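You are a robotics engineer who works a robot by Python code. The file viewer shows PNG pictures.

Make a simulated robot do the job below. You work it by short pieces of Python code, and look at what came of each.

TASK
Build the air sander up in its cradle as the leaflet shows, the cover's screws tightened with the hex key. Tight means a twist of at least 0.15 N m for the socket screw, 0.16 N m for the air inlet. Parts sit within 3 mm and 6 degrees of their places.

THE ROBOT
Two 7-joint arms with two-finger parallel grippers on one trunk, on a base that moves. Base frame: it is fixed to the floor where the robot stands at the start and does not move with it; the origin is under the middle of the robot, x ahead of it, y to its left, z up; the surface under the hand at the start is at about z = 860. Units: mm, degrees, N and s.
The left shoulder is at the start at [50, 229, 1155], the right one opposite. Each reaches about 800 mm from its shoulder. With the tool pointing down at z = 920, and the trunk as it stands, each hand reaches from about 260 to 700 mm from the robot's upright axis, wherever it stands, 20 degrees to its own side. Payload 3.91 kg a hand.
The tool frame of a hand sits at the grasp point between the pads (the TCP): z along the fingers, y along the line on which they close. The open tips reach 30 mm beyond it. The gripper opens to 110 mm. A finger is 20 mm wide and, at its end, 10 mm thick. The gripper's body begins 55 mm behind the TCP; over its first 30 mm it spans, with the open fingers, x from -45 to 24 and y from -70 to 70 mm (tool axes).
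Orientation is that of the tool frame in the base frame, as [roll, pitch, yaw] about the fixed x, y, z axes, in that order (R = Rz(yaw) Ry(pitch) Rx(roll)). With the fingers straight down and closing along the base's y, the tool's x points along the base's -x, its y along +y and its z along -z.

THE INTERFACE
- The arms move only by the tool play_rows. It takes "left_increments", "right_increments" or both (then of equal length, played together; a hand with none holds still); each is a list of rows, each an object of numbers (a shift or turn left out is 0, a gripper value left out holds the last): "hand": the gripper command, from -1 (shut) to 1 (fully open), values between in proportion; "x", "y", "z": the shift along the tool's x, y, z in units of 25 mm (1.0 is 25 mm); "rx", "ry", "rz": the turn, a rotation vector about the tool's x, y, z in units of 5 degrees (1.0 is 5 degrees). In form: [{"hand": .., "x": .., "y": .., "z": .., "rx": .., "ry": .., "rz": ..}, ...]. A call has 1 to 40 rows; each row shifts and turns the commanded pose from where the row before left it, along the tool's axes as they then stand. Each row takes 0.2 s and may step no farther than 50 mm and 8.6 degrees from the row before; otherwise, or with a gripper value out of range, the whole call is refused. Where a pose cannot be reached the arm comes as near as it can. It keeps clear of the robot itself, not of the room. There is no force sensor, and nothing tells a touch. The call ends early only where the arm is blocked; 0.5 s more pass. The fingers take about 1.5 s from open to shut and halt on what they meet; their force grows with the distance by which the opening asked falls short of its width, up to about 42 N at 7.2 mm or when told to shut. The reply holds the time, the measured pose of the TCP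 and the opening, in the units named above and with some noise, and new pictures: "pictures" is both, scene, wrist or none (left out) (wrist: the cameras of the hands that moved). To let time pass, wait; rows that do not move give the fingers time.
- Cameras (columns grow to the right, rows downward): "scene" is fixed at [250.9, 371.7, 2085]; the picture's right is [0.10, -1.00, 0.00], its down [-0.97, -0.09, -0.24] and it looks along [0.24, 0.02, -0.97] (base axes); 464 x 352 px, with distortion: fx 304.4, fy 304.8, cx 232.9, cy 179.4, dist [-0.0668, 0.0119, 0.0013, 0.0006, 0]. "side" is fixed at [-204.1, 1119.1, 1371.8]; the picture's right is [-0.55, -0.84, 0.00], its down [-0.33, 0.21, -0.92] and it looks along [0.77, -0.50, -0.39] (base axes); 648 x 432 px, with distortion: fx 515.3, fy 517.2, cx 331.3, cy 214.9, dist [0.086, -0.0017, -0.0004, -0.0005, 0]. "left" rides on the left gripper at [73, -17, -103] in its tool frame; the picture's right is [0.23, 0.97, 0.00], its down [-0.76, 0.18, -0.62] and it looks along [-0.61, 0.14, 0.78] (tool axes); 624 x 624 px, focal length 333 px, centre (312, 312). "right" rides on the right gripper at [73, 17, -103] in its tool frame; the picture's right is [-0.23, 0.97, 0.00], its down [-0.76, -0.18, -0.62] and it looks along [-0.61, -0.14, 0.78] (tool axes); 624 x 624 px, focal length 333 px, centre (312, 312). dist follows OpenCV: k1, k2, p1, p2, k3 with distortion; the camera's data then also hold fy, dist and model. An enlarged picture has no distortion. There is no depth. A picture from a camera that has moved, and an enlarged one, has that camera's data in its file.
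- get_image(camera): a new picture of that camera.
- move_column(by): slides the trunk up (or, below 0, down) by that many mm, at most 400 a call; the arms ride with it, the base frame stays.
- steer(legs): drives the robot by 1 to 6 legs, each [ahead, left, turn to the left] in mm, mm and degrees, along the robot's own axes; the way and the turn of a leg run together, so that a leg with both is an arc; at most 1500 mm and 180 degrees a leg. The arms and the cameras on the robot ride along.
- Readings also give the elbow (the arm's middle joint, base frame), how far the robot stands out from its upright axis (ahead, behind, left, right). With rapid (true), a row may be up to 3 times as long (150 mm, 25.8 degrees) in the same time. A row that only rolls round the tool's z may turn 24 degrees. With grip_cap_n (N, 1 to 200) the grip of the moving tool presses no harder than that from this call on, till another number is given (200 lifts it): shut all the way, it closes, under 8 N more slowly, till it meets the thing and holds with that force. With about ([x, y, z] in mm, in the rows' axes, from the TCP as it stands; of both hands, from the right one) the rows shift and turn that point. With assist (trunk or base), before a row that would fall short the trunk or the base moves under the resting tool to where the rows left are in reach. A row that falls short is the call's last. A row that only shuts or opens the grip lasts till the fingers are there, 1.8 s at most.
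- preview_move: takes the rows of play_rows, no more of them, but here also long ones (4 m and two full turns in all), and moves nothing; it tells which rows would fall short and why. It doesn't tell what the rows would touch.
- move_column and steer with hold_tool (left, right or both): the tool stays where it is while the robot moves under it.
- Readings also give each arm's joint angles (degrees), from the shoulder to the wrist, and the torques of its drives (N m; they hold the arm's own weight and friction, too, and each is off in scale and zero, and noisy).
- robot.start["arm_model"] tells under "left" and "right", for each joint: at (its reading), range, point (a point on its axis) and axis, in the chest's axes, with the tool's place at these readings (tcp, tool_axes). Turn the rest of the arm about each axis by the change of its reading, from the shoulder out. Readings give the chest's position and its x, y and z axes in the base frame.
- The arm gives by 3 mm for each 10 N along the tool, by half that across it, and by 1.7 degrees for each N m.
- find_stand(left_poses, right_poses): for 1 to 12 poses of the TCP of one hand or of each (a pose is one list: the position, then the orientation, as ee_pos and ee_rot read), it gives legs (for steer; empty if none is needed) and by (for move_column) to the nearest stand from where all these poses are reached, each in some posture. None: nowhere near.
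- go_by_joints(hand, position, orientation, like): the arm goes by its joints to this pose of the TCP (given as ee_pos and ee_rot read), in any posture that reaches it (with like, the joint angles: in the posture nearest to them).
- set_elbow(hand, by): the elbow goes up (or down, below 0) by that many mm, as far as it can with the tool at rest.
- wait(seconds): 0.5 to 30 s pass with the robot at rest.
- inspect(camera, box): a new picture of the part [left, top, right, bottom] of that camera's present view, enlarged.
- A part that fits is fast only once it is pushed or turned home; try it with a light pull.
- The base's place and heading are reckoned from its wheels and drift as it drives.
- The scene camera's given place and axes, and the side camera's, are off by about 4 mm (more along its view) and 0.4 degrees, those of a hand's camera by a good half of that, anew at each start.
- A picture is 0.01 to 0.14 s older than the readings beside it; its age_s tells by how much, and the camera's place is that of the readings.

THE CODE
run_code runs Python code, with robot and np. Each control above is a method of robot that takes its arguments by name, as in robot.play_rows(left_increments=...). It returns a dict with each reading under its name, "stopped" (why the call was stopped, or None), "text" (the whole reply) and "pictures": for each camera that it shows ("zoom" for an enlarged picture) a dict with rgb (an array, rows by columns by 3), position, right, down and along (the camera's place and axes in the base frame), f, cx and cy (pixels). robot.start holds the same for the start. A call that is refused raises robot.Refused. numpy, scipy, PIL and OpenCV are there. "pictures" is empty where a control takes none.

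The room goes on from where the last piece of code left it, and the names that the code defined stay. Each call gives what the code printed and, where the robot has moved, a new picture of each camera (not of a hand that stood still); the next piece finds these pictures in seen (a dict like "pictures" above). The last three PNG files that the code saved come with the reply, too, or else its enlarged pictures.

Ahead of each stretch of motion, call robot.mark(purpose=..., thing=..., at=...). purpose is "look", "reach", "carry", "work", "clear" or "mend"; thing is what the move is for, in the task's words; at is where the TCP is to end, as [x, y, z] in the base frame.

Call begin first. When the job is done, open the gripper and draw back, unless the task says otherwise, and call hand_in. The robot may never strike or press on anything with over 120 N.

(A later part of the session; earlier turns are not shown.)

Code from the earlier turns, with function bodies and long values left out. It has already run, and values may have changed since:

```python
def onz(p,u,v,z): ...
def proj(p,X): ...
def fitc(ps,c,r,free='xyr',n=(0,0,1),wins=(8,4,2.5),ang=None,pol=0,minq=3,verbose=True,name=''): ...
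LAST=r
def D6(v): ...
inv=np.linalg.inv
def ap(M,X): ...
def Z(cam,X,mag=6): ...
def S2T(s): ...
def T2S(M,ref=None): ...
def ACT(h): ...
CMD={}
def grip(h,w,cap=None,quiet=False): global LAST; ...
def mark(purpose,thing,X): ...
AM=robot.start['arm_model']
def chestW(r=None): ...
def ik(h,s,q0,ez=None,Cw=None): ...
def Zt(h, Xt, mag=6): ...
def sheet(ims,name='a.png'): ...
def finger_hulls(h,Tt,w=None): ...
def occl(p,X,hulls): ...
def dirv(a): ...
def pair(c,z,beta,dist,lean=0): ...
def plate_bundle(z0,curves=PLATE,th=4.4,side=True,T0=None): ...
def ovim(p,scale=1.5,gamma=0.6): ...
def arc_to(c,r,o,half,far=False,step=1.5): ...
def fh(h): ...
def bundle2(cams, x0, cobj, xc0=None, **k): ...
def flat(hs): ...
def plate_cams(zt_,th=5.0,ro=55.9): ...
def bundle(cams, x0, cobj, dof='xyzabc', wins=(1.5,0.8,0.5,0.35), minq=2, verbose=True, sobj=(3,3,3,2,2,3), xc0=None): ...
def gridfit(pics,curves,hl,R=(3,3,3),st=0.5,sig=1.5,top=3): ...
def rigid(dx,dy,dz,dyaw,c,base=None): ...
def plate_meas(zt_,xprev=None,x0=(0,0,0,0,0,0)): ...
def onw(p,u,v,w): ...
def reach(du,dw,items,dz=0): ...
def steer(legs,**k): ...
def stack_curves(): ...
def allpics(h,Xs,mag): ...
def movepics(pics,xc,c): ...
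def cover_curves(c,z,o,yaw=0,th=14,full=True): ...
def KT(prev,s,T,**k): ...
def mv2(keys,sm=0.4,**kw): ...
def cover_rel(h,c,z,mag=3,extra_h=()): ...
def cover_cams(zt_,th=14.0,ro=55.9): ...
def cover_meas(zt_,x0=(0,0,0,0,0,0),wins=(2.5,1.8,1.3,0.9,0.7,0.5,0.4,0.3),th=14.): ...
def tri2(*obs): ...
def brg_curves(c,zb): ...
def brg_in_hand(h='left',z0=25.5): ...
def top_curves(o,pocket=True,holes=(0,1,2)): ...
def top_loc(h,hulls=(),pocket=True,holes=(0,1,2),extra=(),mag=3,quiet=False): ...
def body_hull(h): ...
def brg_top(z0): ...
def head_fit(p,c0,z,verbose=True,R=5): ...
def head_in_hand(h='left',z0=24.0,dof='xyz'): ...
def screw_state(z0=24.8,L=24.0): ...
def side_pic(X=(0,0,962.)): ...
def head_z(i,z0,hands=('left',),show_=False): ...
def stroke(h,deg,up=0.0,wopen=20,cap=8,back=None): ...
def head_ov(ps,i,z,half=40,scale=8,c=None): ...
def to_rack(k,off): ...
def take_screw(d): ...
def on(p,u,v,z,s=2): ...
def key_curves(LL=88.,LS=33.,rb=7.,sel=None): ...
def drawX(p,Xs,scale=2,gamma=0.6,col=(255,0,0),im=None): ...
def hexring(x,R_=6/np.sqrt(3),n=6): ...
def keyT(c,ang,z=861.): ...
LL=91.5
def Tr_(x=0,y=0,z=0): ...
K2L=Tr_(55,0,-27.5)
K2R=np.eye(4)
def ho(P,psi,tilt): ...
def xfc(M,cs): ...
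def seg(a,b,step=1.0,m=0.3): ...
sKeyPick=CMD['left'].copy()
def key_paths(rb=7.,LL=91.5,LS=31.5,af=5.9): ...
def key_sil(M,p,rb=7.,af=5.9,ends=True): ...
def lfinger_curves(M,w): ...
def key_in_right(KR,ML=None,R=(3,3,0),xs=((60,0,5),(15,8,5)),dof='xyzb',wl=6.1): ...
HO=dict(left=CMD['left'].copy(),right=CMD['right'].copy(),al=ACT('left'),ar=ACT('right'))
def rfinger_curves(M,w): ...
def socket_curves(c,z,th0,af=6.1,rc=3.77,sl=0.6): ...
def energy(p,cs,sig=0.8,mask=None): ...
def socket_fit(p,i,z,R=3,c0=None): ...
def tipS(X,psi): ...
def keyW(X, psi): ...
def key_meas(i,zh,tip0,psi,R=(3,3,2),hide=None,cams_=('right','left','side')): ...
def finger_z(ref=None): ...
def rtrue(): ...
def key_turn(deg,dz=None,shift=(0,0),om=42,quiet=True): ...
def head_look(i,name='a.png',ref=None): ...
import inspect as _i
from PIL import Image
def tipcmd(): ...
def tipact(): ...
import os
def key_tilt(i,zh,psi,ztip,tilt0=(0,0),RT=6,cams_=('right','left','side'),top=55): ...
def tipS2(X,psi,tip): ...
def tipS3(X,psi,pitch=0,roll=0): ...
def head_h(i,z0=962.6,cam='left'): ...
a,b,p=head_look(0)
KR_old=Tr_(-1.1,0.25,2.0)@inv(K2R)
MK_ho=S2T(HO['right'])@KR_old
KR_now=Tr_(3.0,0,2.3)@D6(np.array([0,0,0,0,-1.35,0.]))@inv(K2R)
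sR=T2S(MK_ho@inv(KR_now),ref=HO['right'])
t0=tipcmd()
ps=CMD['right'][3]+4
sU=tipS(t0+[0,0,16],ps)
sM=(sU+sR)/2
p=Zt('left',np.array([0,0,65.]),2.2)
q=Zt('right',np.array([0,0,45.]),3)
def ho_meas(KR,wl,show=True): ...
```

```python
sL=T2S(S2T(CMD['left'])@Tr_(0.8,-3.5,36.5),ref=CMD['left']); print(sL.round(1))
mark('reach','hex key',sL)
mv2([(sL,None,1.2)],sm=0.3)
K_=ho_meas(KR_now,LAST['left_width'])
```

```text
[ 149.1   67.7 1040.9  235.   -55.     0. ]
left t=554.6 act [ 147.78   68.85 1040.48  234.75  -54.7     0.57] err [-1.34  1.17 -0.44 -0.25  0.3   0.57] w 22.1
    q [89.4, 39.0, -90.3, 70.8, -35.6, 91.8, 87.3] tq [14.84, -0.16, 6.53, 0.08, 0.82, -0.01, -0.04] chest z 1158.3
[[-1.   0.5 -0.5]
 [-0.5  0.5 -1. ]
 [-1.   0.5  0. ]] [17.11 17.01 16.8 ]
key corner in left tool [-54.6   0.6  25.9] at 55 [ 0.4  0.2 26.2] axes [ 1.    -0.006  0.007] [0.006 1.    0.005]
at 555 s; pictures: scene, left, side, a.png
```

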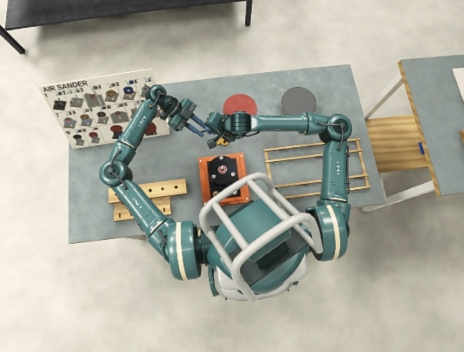

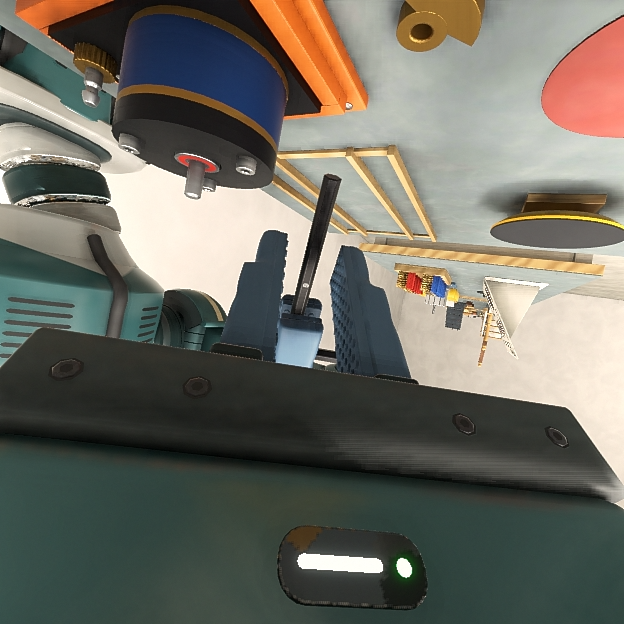

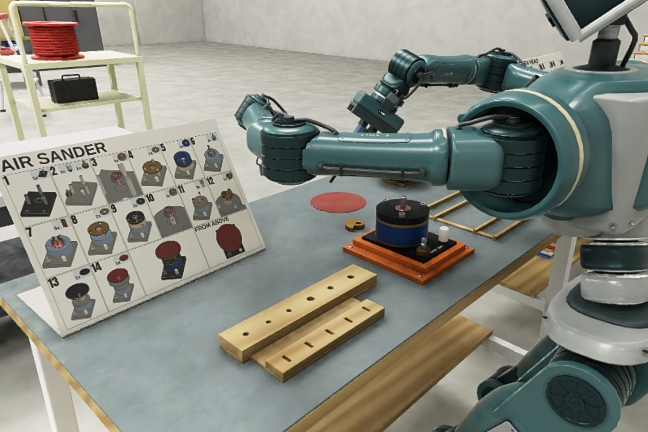

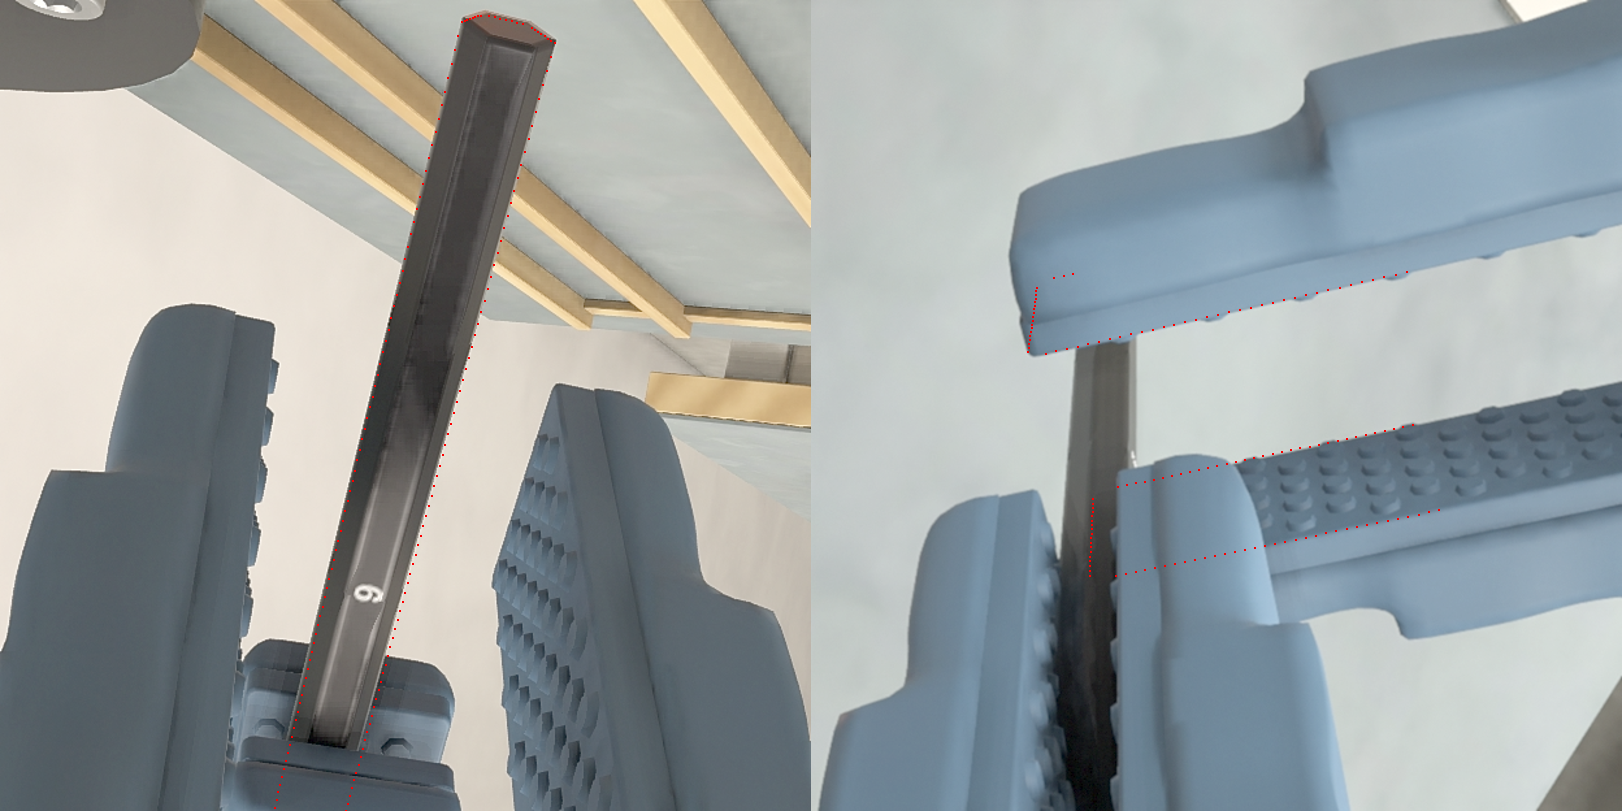

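```python
grip('left',0,cap=15)
print(LAST['left_width'])
if 4.5<LAST['left_width']<8:
    mark('clear','hex key',T2S(S2T(CMD['right'])@Tr_(0,0,-55),ref=CMD['right']))
    grip('right',20)
p=Zt('left',np.array([0,0,27.]),3); q=Zt('right',np.array([0,0,30.]),3)
sheet([drawX(p,[c_[0] for c_ in key_sil(K_,p)],scale=1.2),ovim(q,1.2,0.6)],'a.png')
```

```text
left t=556.2 act [ 148.16   68.8  1039.34  234.99  -54.69    0.44] err [-0.96  1.11 -1.59 -0.01  0.31  0.44] w 5.7
    q [89.3, 38.9, -90.3, 70.8, -35.6, 91.7, 87.4] tq [14.79, -0.34, 6.27, -0.42, 0.87, 0.05, -0.08] chest z 1158.3
5.7
right t=556.8 act [ 119.65   23.08 1070.92  -34.08    1.16   34.92] err [-2.11  4.48  2.2   0.15  0.05 -0.09] w 20.4
    q [96.4, 15.7, -84.4, 100.6, -99.8, 65.3, -56.9] tq [12.71, -0.41, 7.63, -0.64, -0.28, -0.42, 0.03] chest z 1158.3
at 557 s; pictures: scene, right, left, side, a.png
```

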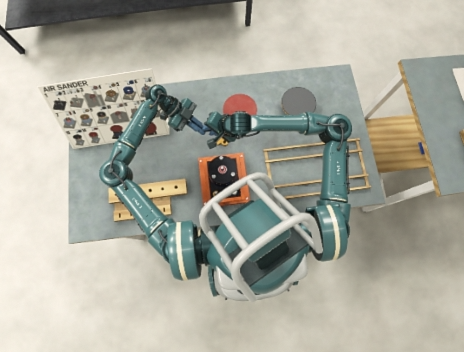

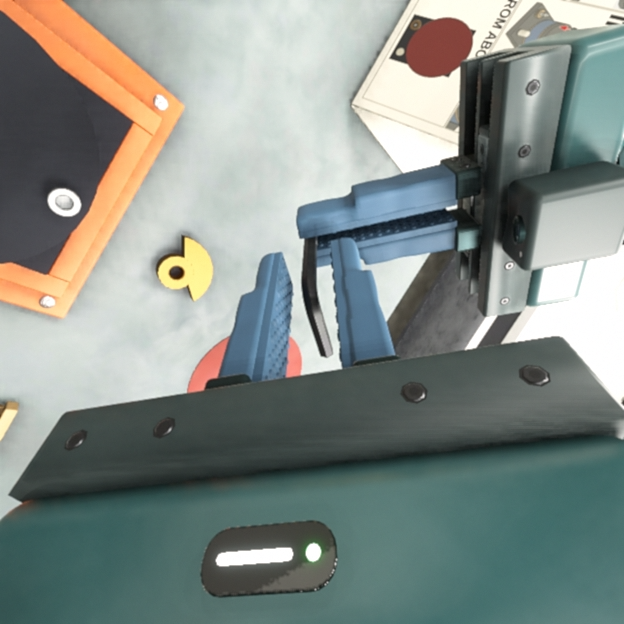

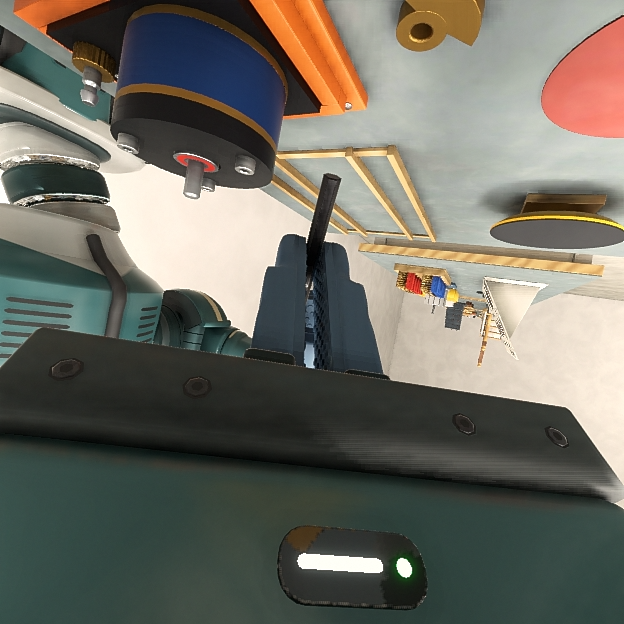

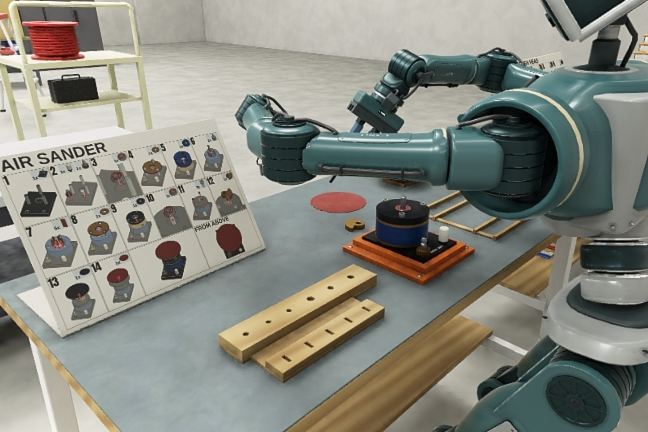

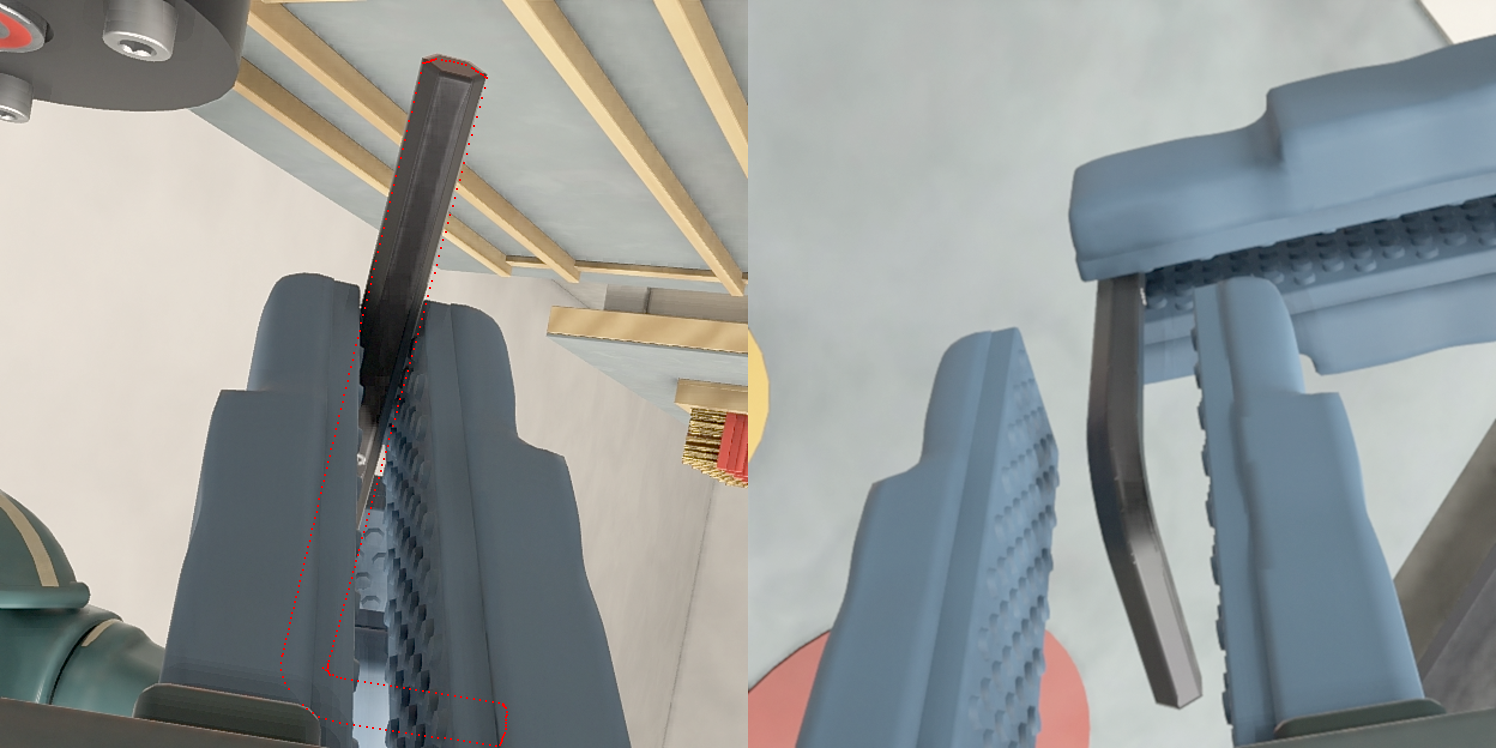

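```python
pcR=Z('right',np.array([150,-15,866.]),6); pcL=Z('left',np.array([150,-15,866.]),5); pcS=side_pic((150,-15,866.))
sheet([ovim(pcR,1,0.8),ovim(pcL,1,0.6),ovim(pcS,1,0.7)],'a.png')
r=robot.inspect(camera='right',box=[350,0,560,160]); Image.fromarray(r['pictures']['zoom']['rgb']).save('b.png')
r=robot.inspect(camera='side',box=[145,160,265,285]); Image.fromarray(r['pictures']['zoom']['rgb']).save('c.png')
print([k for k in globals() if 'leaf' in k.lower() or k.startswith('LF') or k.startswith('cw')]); print(sorted(os.listdir('.')))
```

```text
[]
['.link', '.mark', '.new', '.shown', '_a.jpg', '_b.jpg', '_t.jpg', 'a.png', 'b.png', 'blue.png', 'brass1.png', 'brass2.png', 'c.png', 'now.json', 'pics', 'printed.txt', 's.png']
at 557 s; pictures: a.png, b.png, c.png
```

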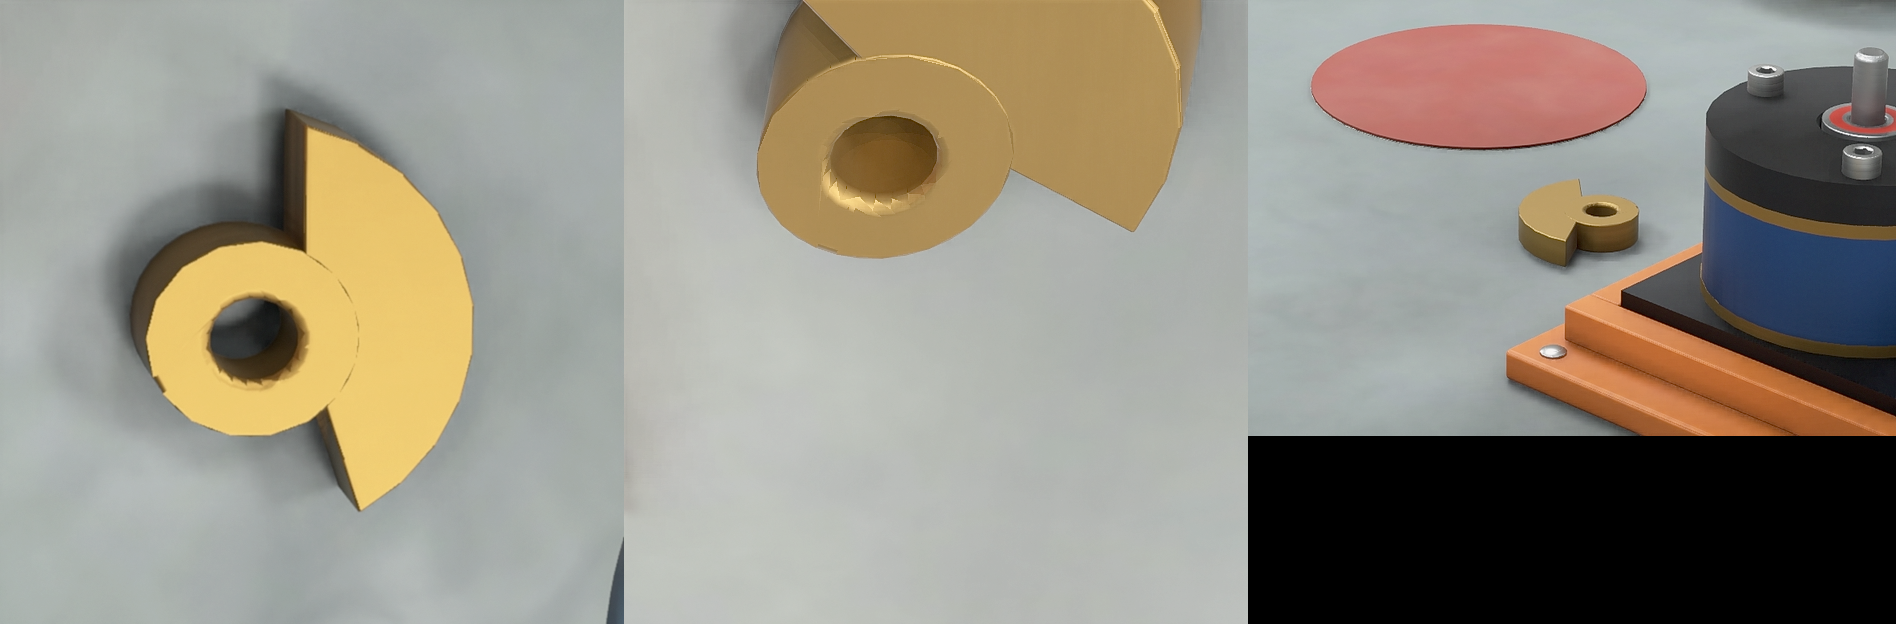

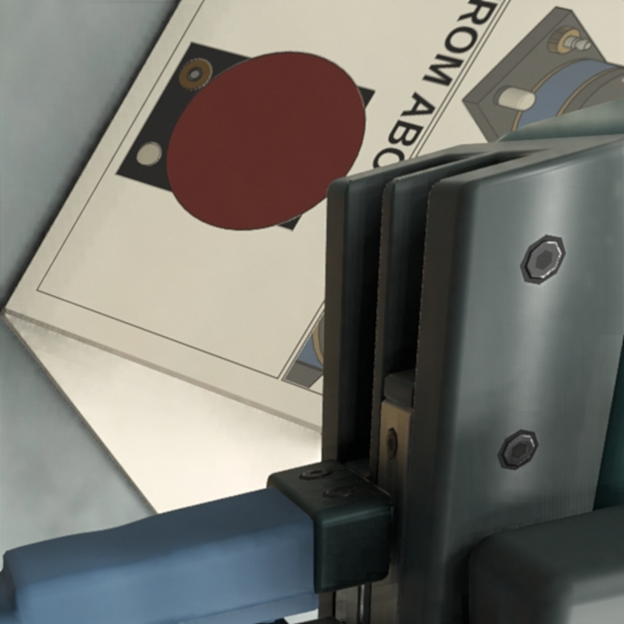

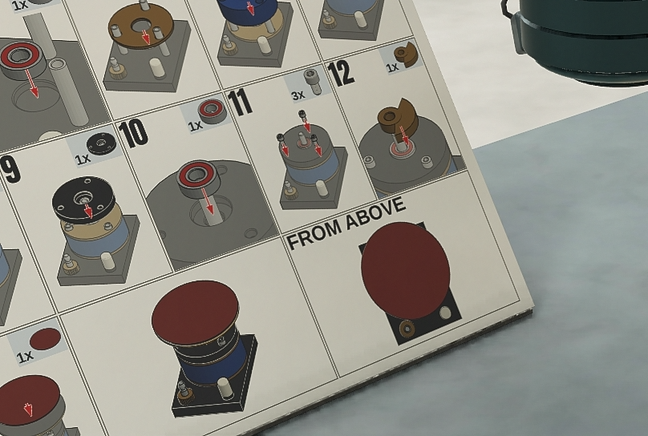

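```python
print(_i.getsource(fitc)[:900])
def pix(p,u,v,z): return np.array(onz(p,np.array([[u,v]],float),z))[0]
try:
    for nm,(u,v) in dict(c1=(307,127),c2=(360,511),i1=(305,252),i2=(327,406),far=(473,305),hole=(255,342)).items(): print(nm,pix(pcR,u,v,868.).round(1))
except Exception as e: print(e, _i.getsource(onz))
for nm,(u,v) in dict(c2=(1133-624,232),i2=(1011-624,170),i1=(858-624,57)).items(): print('L',nm,pix(pcL,u,v,868.).round(1))
for nm,(u,v) in dict(c1=(1567-1248,240),c2=(1578-1248,180),hole=(1600-1248,210)).items(): print('S',nm,pix(pcS,u,v,868.).round(1))
print('S bottom corner',pix(pcS,1565-1248,265,858.).round(1)); print('R bottom c1',pix(pcR,287,109,858.).round(1))
ovim(pcS,1,0.7).save('a.png')
```

```text
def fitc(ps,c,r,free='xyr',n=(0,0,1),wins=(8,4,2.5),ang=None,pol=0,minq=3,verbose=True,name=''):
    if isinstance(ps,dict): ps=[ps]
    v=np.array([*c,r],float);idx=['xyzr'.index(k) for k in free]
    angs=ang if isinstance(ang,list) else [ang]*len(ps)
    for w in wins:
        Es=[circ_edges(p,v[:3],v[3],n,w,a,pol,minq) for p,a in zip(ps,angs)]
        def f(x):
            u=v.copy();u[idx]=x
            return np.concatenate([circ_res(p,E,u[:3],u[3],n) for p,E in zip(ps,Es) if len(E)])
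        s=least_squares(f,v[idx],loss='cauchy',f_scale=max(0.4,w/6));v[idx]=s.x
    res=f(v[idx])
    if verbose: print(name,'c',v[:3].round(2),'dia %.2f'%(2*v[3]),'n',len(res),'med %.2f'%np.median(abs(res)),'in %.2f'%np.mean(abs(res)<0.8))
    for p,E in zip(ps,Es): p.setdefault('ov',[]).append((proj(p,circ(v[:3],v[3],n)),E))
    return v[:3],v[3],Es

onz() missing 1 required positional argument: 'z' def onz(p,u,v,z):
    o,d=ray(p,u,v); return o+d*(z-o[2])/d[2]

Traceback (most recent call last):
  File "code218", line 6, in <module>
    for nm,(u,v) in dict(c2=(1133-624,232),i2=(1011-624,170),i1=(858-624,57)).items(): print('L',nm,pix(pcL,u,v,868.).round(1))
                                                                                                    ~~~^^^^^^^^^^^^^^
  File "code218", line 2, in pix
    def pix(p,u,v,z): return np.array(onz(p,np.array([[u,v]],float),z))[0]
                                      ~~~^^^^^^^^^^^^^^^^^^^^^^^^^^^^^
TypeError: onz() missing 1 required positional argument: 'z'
at 557 s; pictures: none, as the robot has not moved
```

```python
pix=onz
for nm,(u,v) in dict(c1=(307,127),c2=(360,511),i1=(305,252),i2=(327,406),far=(473,305),hole=(255,342)).items(): print(nm,pix(pcR,u,v,868.).round(1))
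for nm,(u,v) in dict(c2=(1133-624,232),i2=(1011-624,170),i1=(858-624,57),hole=(885-624,165)).items(): print('L',nm,pix(pcL,u,v,868.).round(1))
for nm,(u,v) in dict(c1=(1567-1248,240),c2=(1578-1248,180),hole=(1600-1248,210)).items(): print('S',nm,pix(pcS,u,v,868.).round(1))
print('S bottom corner',pix(pcS,1565-1248,265,858.).round(1)); print('R bottom c1',pix(pcR,287,109,858.).round(1))
for p in (pcR,pcL):
    h=pix(p,*((255,342) if p is pcR else (885-624,165)),868.)
    p['ov']=[]
    c_,r_,_=fitc([p],h,14,free='xyr',wins=(10,5,3)); 
    c2_,r2_,_=fitc([p],c_,6.3,free='xyr',wins=(8,4,3));
sheet([ovim(pcR,1.3,0.8),ovim(pcL,1.3,0.6)],'a.png')
```

```text
c1 [135.    9.1 868. ]
c2 [171.9 -39.7 868. ]
i1 [143.8  -7.1 868. ]
i2 [158.6 -26.7 868. ]
far [170.4  -2.3 868. ]
hole [144.3 -22.5 868. ]
L c2 [170.8 -42.2 868. ]
L i2 [157.4 -29.2 868. ]
L i1 [142.5  -9.3 868. ]
L hole [143.2 -25.  868. ]
S c1 [135.4   4.7 868. ]
S c2 [171.7 -42.6 868. ]
S hole [145.3 -26.1 868. ]
S bottom corner [134.8   6.3 858. ]
R bottom c1 [134.6   9.4 858. ]
 c [144.27 -22.38 868.  ] dia 29.75 n 112 med 0.48 in 0.73
 c [144.2  -22.13 868.  ] dia 13.47 n 101 med 0.61 in 0.64
 c [142.89 -24.75 868.  ] dia 30.35 n 111 med 0.24 in 0.86
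 c [143.12 -24.01 868.  ] dia 12.55 n 104 med 0.34 in 0.84
at 557 s; pictures: a.png
```

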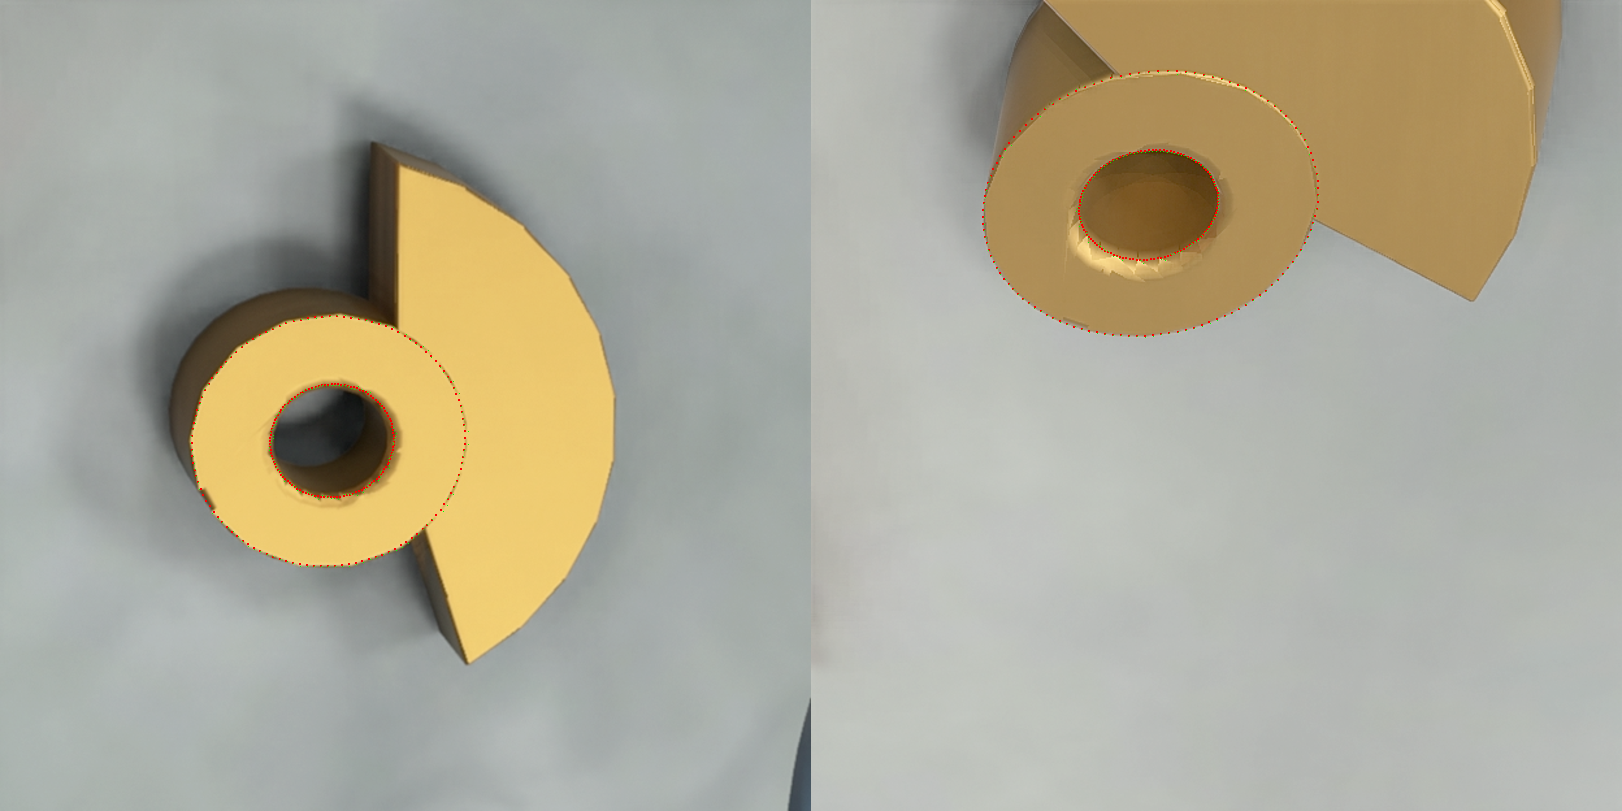

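```python
sRb=T2S(S2T(CMD['right'])@Tr_(0,0,-50),ref=CMD['right'])
mark('clear','hex key',sRb)
mv2([(None,sRb,0.9)],sm=0.3,quiet=True)
sH=sKeyPick+[0,0,14,0,0,0]
mark('carry','hex key',sKeyPick)
mv2([(np.array([125,170,1040,200,-28,0.]),None,1.3),(np.array([125,300,985,152,-3,0.]),None,1.5),(sH,None,1.3)],sm=0.5)
p=Zt('left',np.array([0,0,27.]),2.2)
q=Z('right',np.array([290,245,1000.]),5)
sheet([drawX(p,[c_[0] for c_ in key_sil(K_,p)],scale=1.2),ovim(q,1.2,0.8)],'a.png')
```

```text
left t=563.4 act [144.54 349.72 901.61 127.32   0.02  -0.23] err [-0.51  0.3  -1.79  0.07  0.02 -0.23] w 6.2
    q [86.7, 66.0, -97.6, 86.2, -90.9, 79.3, -32.4] tq [10.91, 0.71, 6.64, -0.34, 0.08, -0.09, -0.13] chest z 1161.0
at 563 s; pictures: scene, right, left, side, a.png
```

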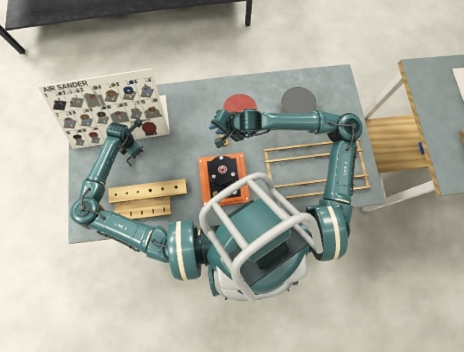

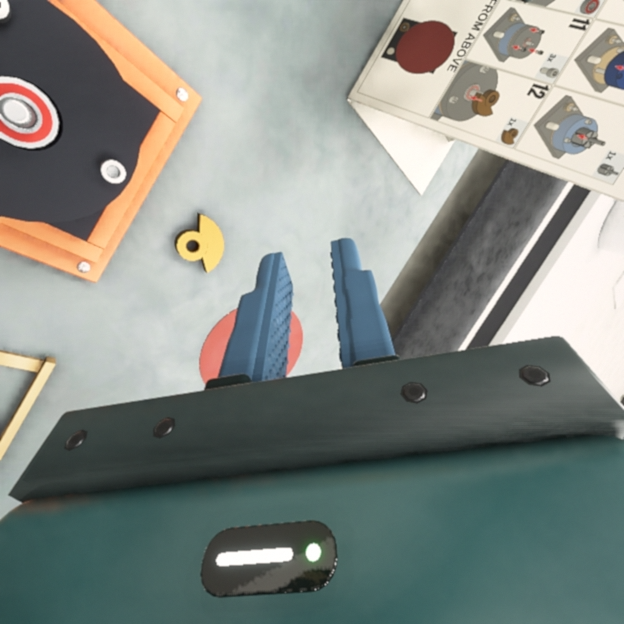

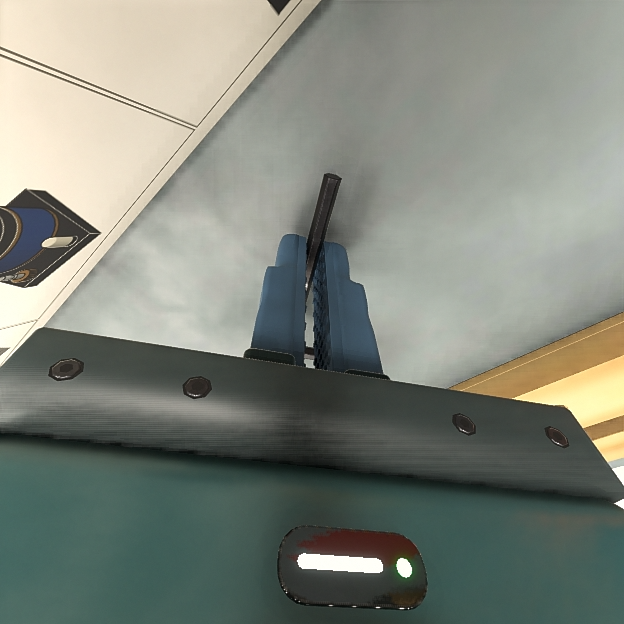

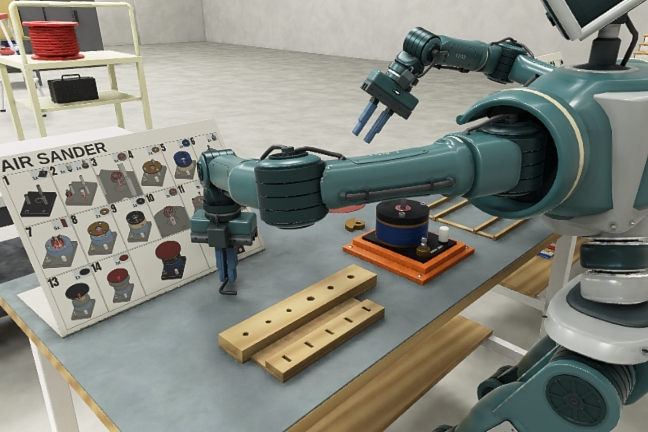

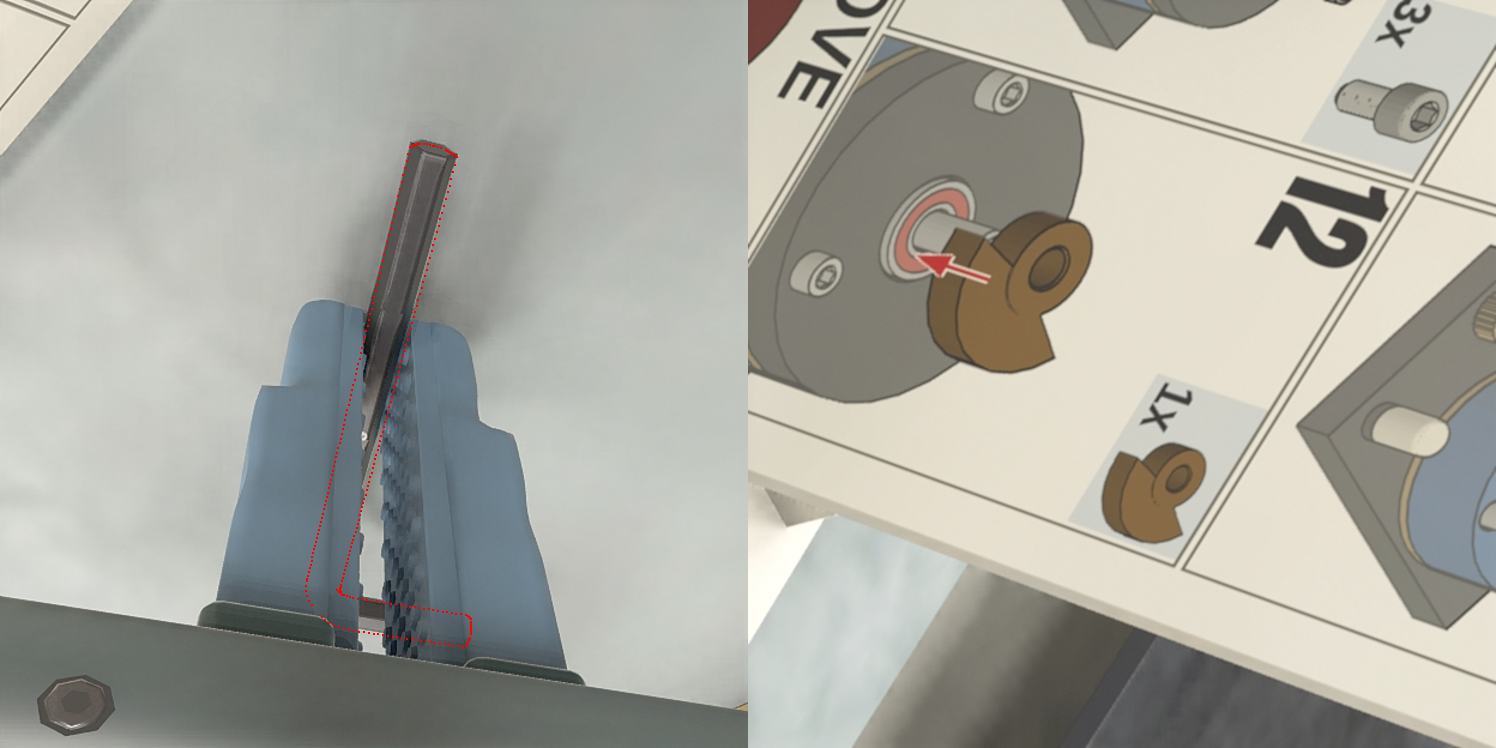

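```python
CW0=np.array([144.0,-23.8]); LOBE=37.1
gc=CW0+9*dirv(LOBE)[:2]
sC=np.array([*gc,925,LOBE-90,0,0]); print(CMD['right'].round(1),sC.round(1))
mark('carry','hex key',sKeyPick)
mv2([(sKeyPick+[0,0,0.2,0,0,0],None,0.9)],sm=0.3)
p=side_pic((130,365,862)); q=Zt('left',np.array([0,0,27.]),3)
sheet([ovim(p,1.2,0.7),ovim(q,1,0.6)],'a.png')
```

```text
[ 106.3   -5.6 1109.7  -34.2    1.1   35. ] [151.2 -18.4 925.  -52.9   0.    0. ]
left t=564.7 act [143.61 351.05 886.94 127.35  -0.17  -0.29] err [-1.44  1.63 -2.66  0.1  -0.17 -0.29] w 6.2
    q [85.2, 65.7, -97.9, 85.6, -91.4, 77.6, -32.5] tq [10.24, 1.08, 6.17, -0.23, 0.06, -0.12, -0.15] chest z 1161.0
at 565 s; pictures: scene, left, side, a.png
```

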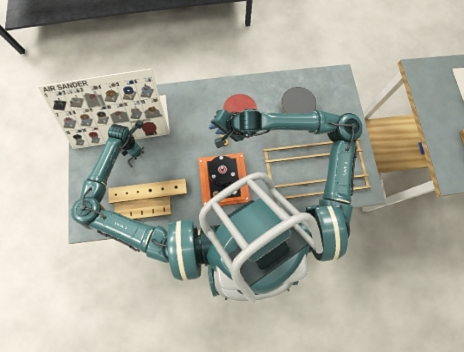

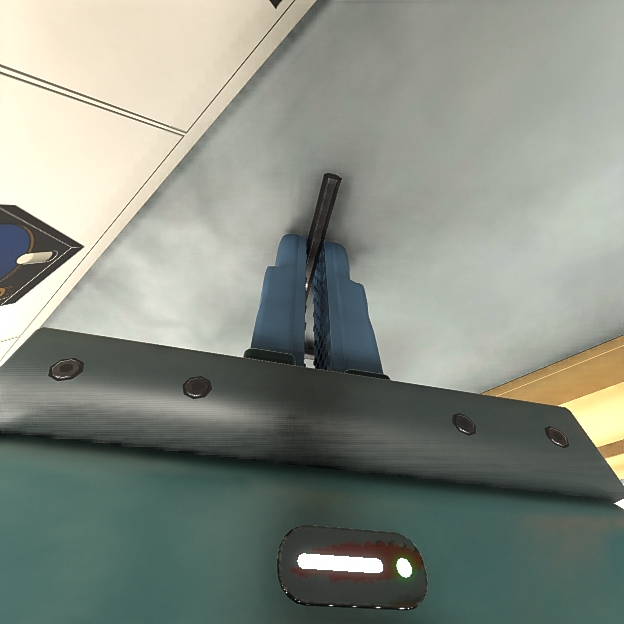

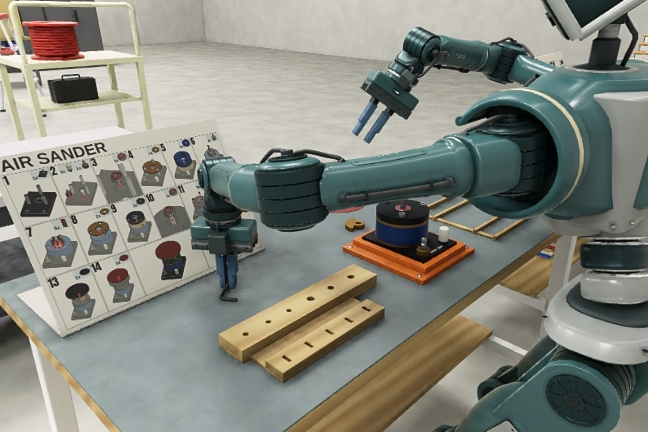

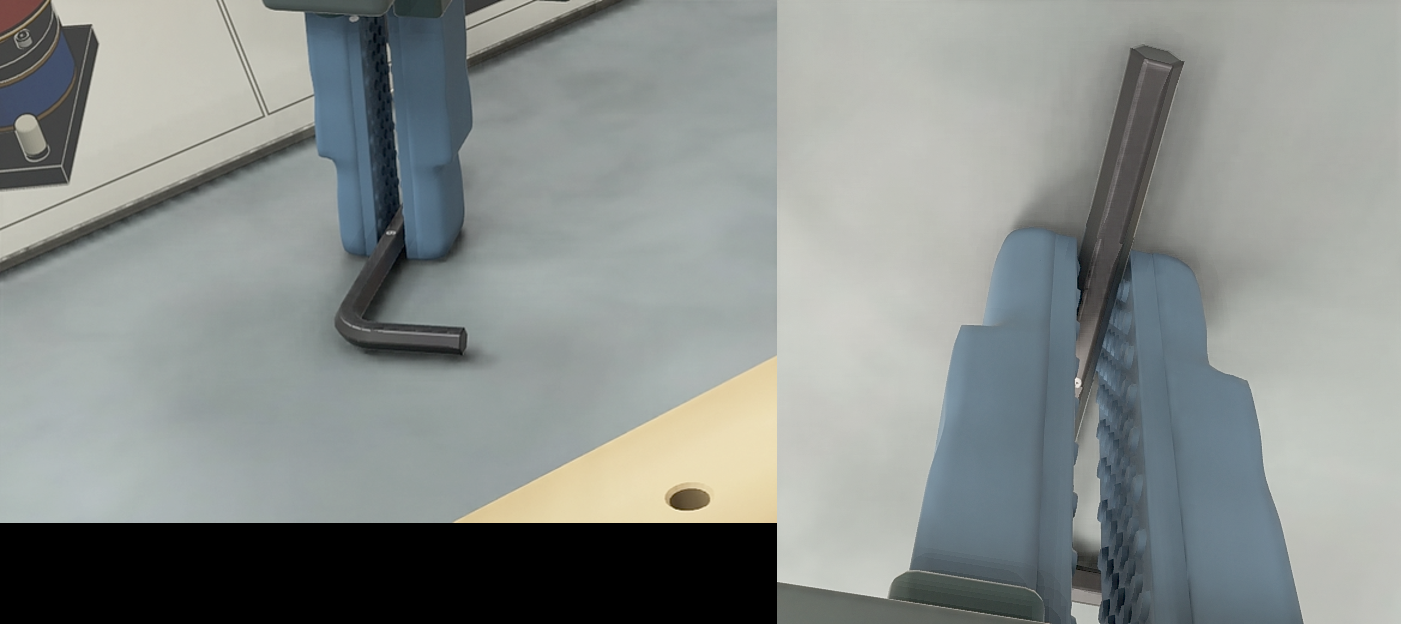

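```python
Cw0=chestW(); qL=np.array(LAST['left_joint angles']); qR=np.array(LAST['right_joint angles']); print(Cw0[:3,3].round(1))
PAD=np.array([271.,-361.]); DISC=np.array([289.3,-108.6])
def pr(c,z,beta,d=83.5):
    a,b=pair(c,z,beta,d)
    if beta<90: a[3]+=360; b[3]+=360
    return a,b
for beta in (50,60,115,125):
  for dw in (-200,-260):
    print('beta',beta,'dw',dw)
    a,b=pr(PAD,920,beta); a2,b2=pr((0,0),1012,beta); 
    reach(0,dw,[('pad','left',a),('pad','right',b),('top','left',a2),('top','right',b2)])
ovim(q,0.5,0.6).save('a.png')
```

```text
[-331.5  -70.8 1159.6]
beta 50 dw -200
   pad left [  86.  -19. -102.    8.  -81.   77.   77.] err 32.9 [   4. -162. 1134.]
   pad right [  93.   29. -104.   82.  -90.   77. -172.] err 22.2 [  -1. -634. 1170.]
   top left [102.  74. -95. 117. -84.  94.  92.] err 0.0 [-180.  251. 1179.]
   top right [  97.  -23.  -88.   80.  -83.   91. -127.] err 0.0 [  -6. -361. 1195.]
beta 50 dw -260
   pad left [  87.  -14. -111.    8.  -71.   80.   71.] err 18.8 [  13. -197. 1135.]
   pad right [  90.   21. -100.   75.  -90.   80. -172.] err 13.1 [  16. -650. 1157.]
   top left [ 97.  81. -90. 111. -86.  96.  81.] err 0.0 [-212.  201. 1169.]
   top right [ 100.  -23.  -90.   78.  -81.   79. -129.] err 39.2 [  -8. -420. 1206.]
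beta 60 dw -200
   pad left [  86.  -19. -106.    8.  -76.   79.   86.] err 23.2 [   4. -160. 1135.]
   pad right [ 101.   28. -116.   86.  -90.   68. -172.] err 47.5 [  -2. -630. 1203.]
   top left [ 99.  77. -91. 119. -85.  95. 102.] err 0.0 [-194.  256. 1173.]
   top right [  97.  -21.  -87.   80.  -84.   91. -138.] err 0.0 [  -1. -370. 1194.]
beta 60 dw -260
   pad left [  86.  -14. -107.    8.  -75.   82.   81.] err 9.4 [  14. -195. 1135.]
   pad right [  96.   21. -109.   80.  -90.   73. -172.] err 38.9 [  14. -653. 1183.]
   top left [ 97.  83. -90. 113. -86.  97.  90.] err 0.0 [-226.  204. 1167.]
   top right [  99.  -23.  -90.   76.  -81.   80. -141.] err 32.7 [  -8. -420. 1205.]
beta 115 dw -200
   pad left [ 100.   -7. -126.   48.  -56.   71.  160.] err 0.0 [  22.  -93. 1199.]
   pad right [ 111.   21. -147.   92. -133.   23. -172.] err 135.4 [  -2. -602. 1250.]
   top left [ 96.  90. -87. 134. -83.  97. 159.] err 0.0 [-263.  268. 1163.]
   top right [ 106.  -15.  -97.   90.  -90.   75. -172.] err 77.3 [   3. -402. 1239.]
beta 115 dw -260
   pad left [ 101.    4. -123.   59.  -62.   69.  161.] err 0.0 [  25.  -94. 1207.]
   pad right [ 112.   13. -147.   90. -126.   23. -172.] err 130.5 [   7. -618. 1259.]
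   top left [ 94.  97. -84. 127. -85.  98. 145.] err 0.0 [-302.  208. 1160.]
   top right [ 106.  -23.  -98.   80.  -90.   72. -172.] err 86.6 [ -14. -420. 1236.]
beta 125 dw -200
   pad left [ 104.   -8. -133.   52.  -49.   67.  171.] err 0.0 [  18. -101. 1217.]
   pad right [ 103.   23. -147.   67. -164.  -23. -159.] err 139.7 [   5. -611. 1207.]
   top left [ 96.  91. -86. 137. -83.  97. 171.] err 0.0 [-269.  269. 1163.]
   top right [ 120.  -16. -110.   96.  -90.   55. -172.] err 100.8 [ -24. -395. 1299.]
beta 125 dw -260
   pad left [ 108.   -1. -138.   63.  -46.   61.  168.] err 0.0 [  17. -119. 1243.]
   pad right [ 109.   15. -147.   86. -141.   13. -172.] err 139.8 [  10. -630. 1244.]
   top left [ 93.  99. -83. 130. -84.  98. 157.] err 0.0 [-311.  207. 1160.]
   top right [ 116.  -23. -108.   86.  -91.   55. -172.] err 109.6 [ -30. -421. 1278.]
at 565 s; pictures: a.png
```

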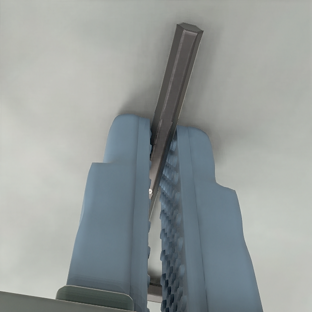

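```python
print(LAST['stands out'],LAST.get('trunk travel'),[k for k in LAST]); print(np.array(AM['left']['range']).T,np.array(AM['right']['range']).T)
def ikq(h,s,dw,du=0,dz=0,q7=None):
    Cw=Cw0.copy(); Cw[0,3]+=du; Cw[1,3]+=dw; Cw[2,3]+=dz
    q0=np.array([90,40,-90,70,-85,90,120.]) if h=='left' else np.array([95,10,-90,70,-85,90,120.])
    if q7 is not None: q0[6]=q7
    return ik(h,np.array(s,float),q0,Cw=Cw)
for dw in (-170,-200,-230):
  for beta in (95,105,115,122):
    a,b=pair(PAD,920,beta,83.5); a2,b2=pair((0,0),1015,beta,83.5)
    o=[]
    for h,s in (('left',a),('right',b),('left',a2),('right',b2)):
        q,e_,el=ikq(h,s,dw); o.append('%s j2 %4.0f j4 %4.0f j7 %4.0f e%4.1f'%(h[0],q[1],q[3],q[6],e_))
    print(dw,beta,' | '.join(o))
ovim(p,0.5,0.6).save('a.png')
```

```text
[561.0, 295.0, 562.0, 372.0] None ['stopped', 'text', 'time', 'left_ee_pos', 'left_ee_rot', 'left_width', 'left_joint angles', 'left_joint torques', 'left_elbow', 'right_ee_pos', 'right_ee_rot', 'right_width', 'right_joint angles', 'right_joint torques', 'right_elbow', "left joints allow a turn about the tool's z of", 'trunk travel left (down, up)', 'robot x, y, heading', 'stands out', 'chest position', 'chest axes', 'pictures']
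[[ -66.  -23. -147.    2. -164. -115. -172.]
 [ 170.  147.  147.  144.  164.  115.  172.]] [[ -66.  -23. -147.    2. -164. -115. -172.]
 [ 170.  147.  147.  144.  164.  115.  172.]]
-170 95 l j2  -17 j4   17 j7  130 e 0.0 | r j2   24 j4   54 j7  115 e 0.0 | l j2   82 j4  130 j7  143 e 0.0 | r j2  -16 j4   83 j7  172 e 0.0
-170 105 l j2  -11 j4   32 j7  148 e 0.0 | r j2   20 j4   46 j7  101 e 0.0 | l j2   84 j4  133 j7  155 e 0.0 | r j2  -13 j4   79 j7  167 e 0.0
-170 115 l j2   -8 j4   40 j7  163 e 0.0 | r j2   15 j4   38 j7   87 e 0.0 | l j2   85 j4  136 j7  166 e 0.0 | r j2  -14 j4   75 j7  154 e 0.0
-170 122 l j2   -9 j4   43 j7  172 e 0.0 | r j2   11 j4   30 j7   77 e 0.0 | l j2   83 j4  138 j7  172 e 3.8 | r j2  -15 j4   72 j7  145 e 0.0
-200 95 l j2   -7 j4   33 j7  135 e 0.0 | r j2   20 j4   53 j7  118 e 0.0 | l j2   86 j4  128 j7  137 e 0.0 | r j2  -21 j4   75 j7  172 e 0.0
-200 105 l j2   -4 j4   42 j7  150 e 0.0 | r j2   16 j4   45 j7  104 e 0.0 | l j2   88 j4  131 j7  148 e 0.0 | r j2  -19 j4   71 j7  165 e 0.0
-200 115 l j2   -2 j4   48 j7  165 e 0.0 | r j2   11 j4   36 j7   89 e 0.0 | l j2   90 j4  134 j7  159 e 0.0 | r j2  -20 j4   67 j7  152 e 0.0
-200 122 l j2   -4 j4   51 j7  172 e 0.0 | r j2    7 j4   27 j7   78 e 0.0 | l j2   91 j4  136 j7  167 e 0.0 | r j2  -21 j4   63 j7  143 e 0.0
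-230 95 l j2   -1 j4   41 j7  137 e 0.0 | r j2   16 j4   51 j7  120 e 0.0 | l j2   90 j4  125 j7  130 e 0.0 | r j2  -23 j4   68 j7  172 e 7.9
-230 105 l j2    2 j4   48 j7  151 e 0.0 | r j2   12 j4   43 j7  106 e 0.0 | l j2   92 j4  128 j7  141 e 0.0 | r j2  -23 j4   65 j7  164 e 6.6
-230 115 l j2    4 j4   54 j7  165 e 0.0 | r j2    7 j4   32 j7   91 e 0.0 | l j2   94 j4  131 j7  152 e 0.0 | r j2  -23 j4   63 j7  151 e11.0
-230 122 l j2    2 j4   57 j7  172 e 0.0 | r j2    2 j4   22 j7   79 e 0.0 | l j2   95 j4  133 j7  160 e 0.0 | r j2  -23 j4   62 j7  143 e15.1
at 565 s; pictures: a.png
```

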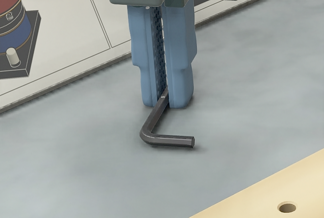

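```python
sLw=np.array([95,255,1035,205,0,0.])
mark('clear','hex key',sLw)
grip('left',18,quiet=True)
mark('reach','counterweight',sC-[0,0,36,0,0,0])
mv2([(CMD['left']+[0,0,45,0,0,0],np.array([135,-15,1030,-44,0.5,16.]),0.8,dict(wr=45)),(sLw,sC,1.9,dict(wl=30,wr=64))],sm=0.5)
pcR=Z('right',np.array([*gc,868.]),3.2); pcS=side_pic((150,-15,880.)); pk=side_pic((130,365,862))
sheet([ovim(pcR,1,0.8),ovim(pcS,1,0.7),ovim(pk,0.8,0.7)],'a.png')
```

```text
left t=569.3 act [  93.25  256.86 1034.74  205.26    0.16    0.15] err [-1.75  1.86 -0.26  0.26  0.16  0.15] w 30.3
    q [97.2, 67.2, -87.6, 107.3, -84.7, 97.6, 65.8] tq [9.53, -1.45, 6.74, -0.45, 0.13, -0.09, -0.05] chest z 1165.4
right t=569.3 act [149.53 -15.27 928.09 -52.67   0.03   0.24] err [-1.65  3.1   3.09  0.23  0.03  0.24] w 64.5
    q [88.5, 1.4, -96.4, 71.2, -89.5, 83.2, -57.3] tq [13.85, -0.55, 6.75, 0.8, -0.08, -0.15, 0.06] chest z 1165.4
at 569 s; pictures: scene, right, left, side, a.png
```

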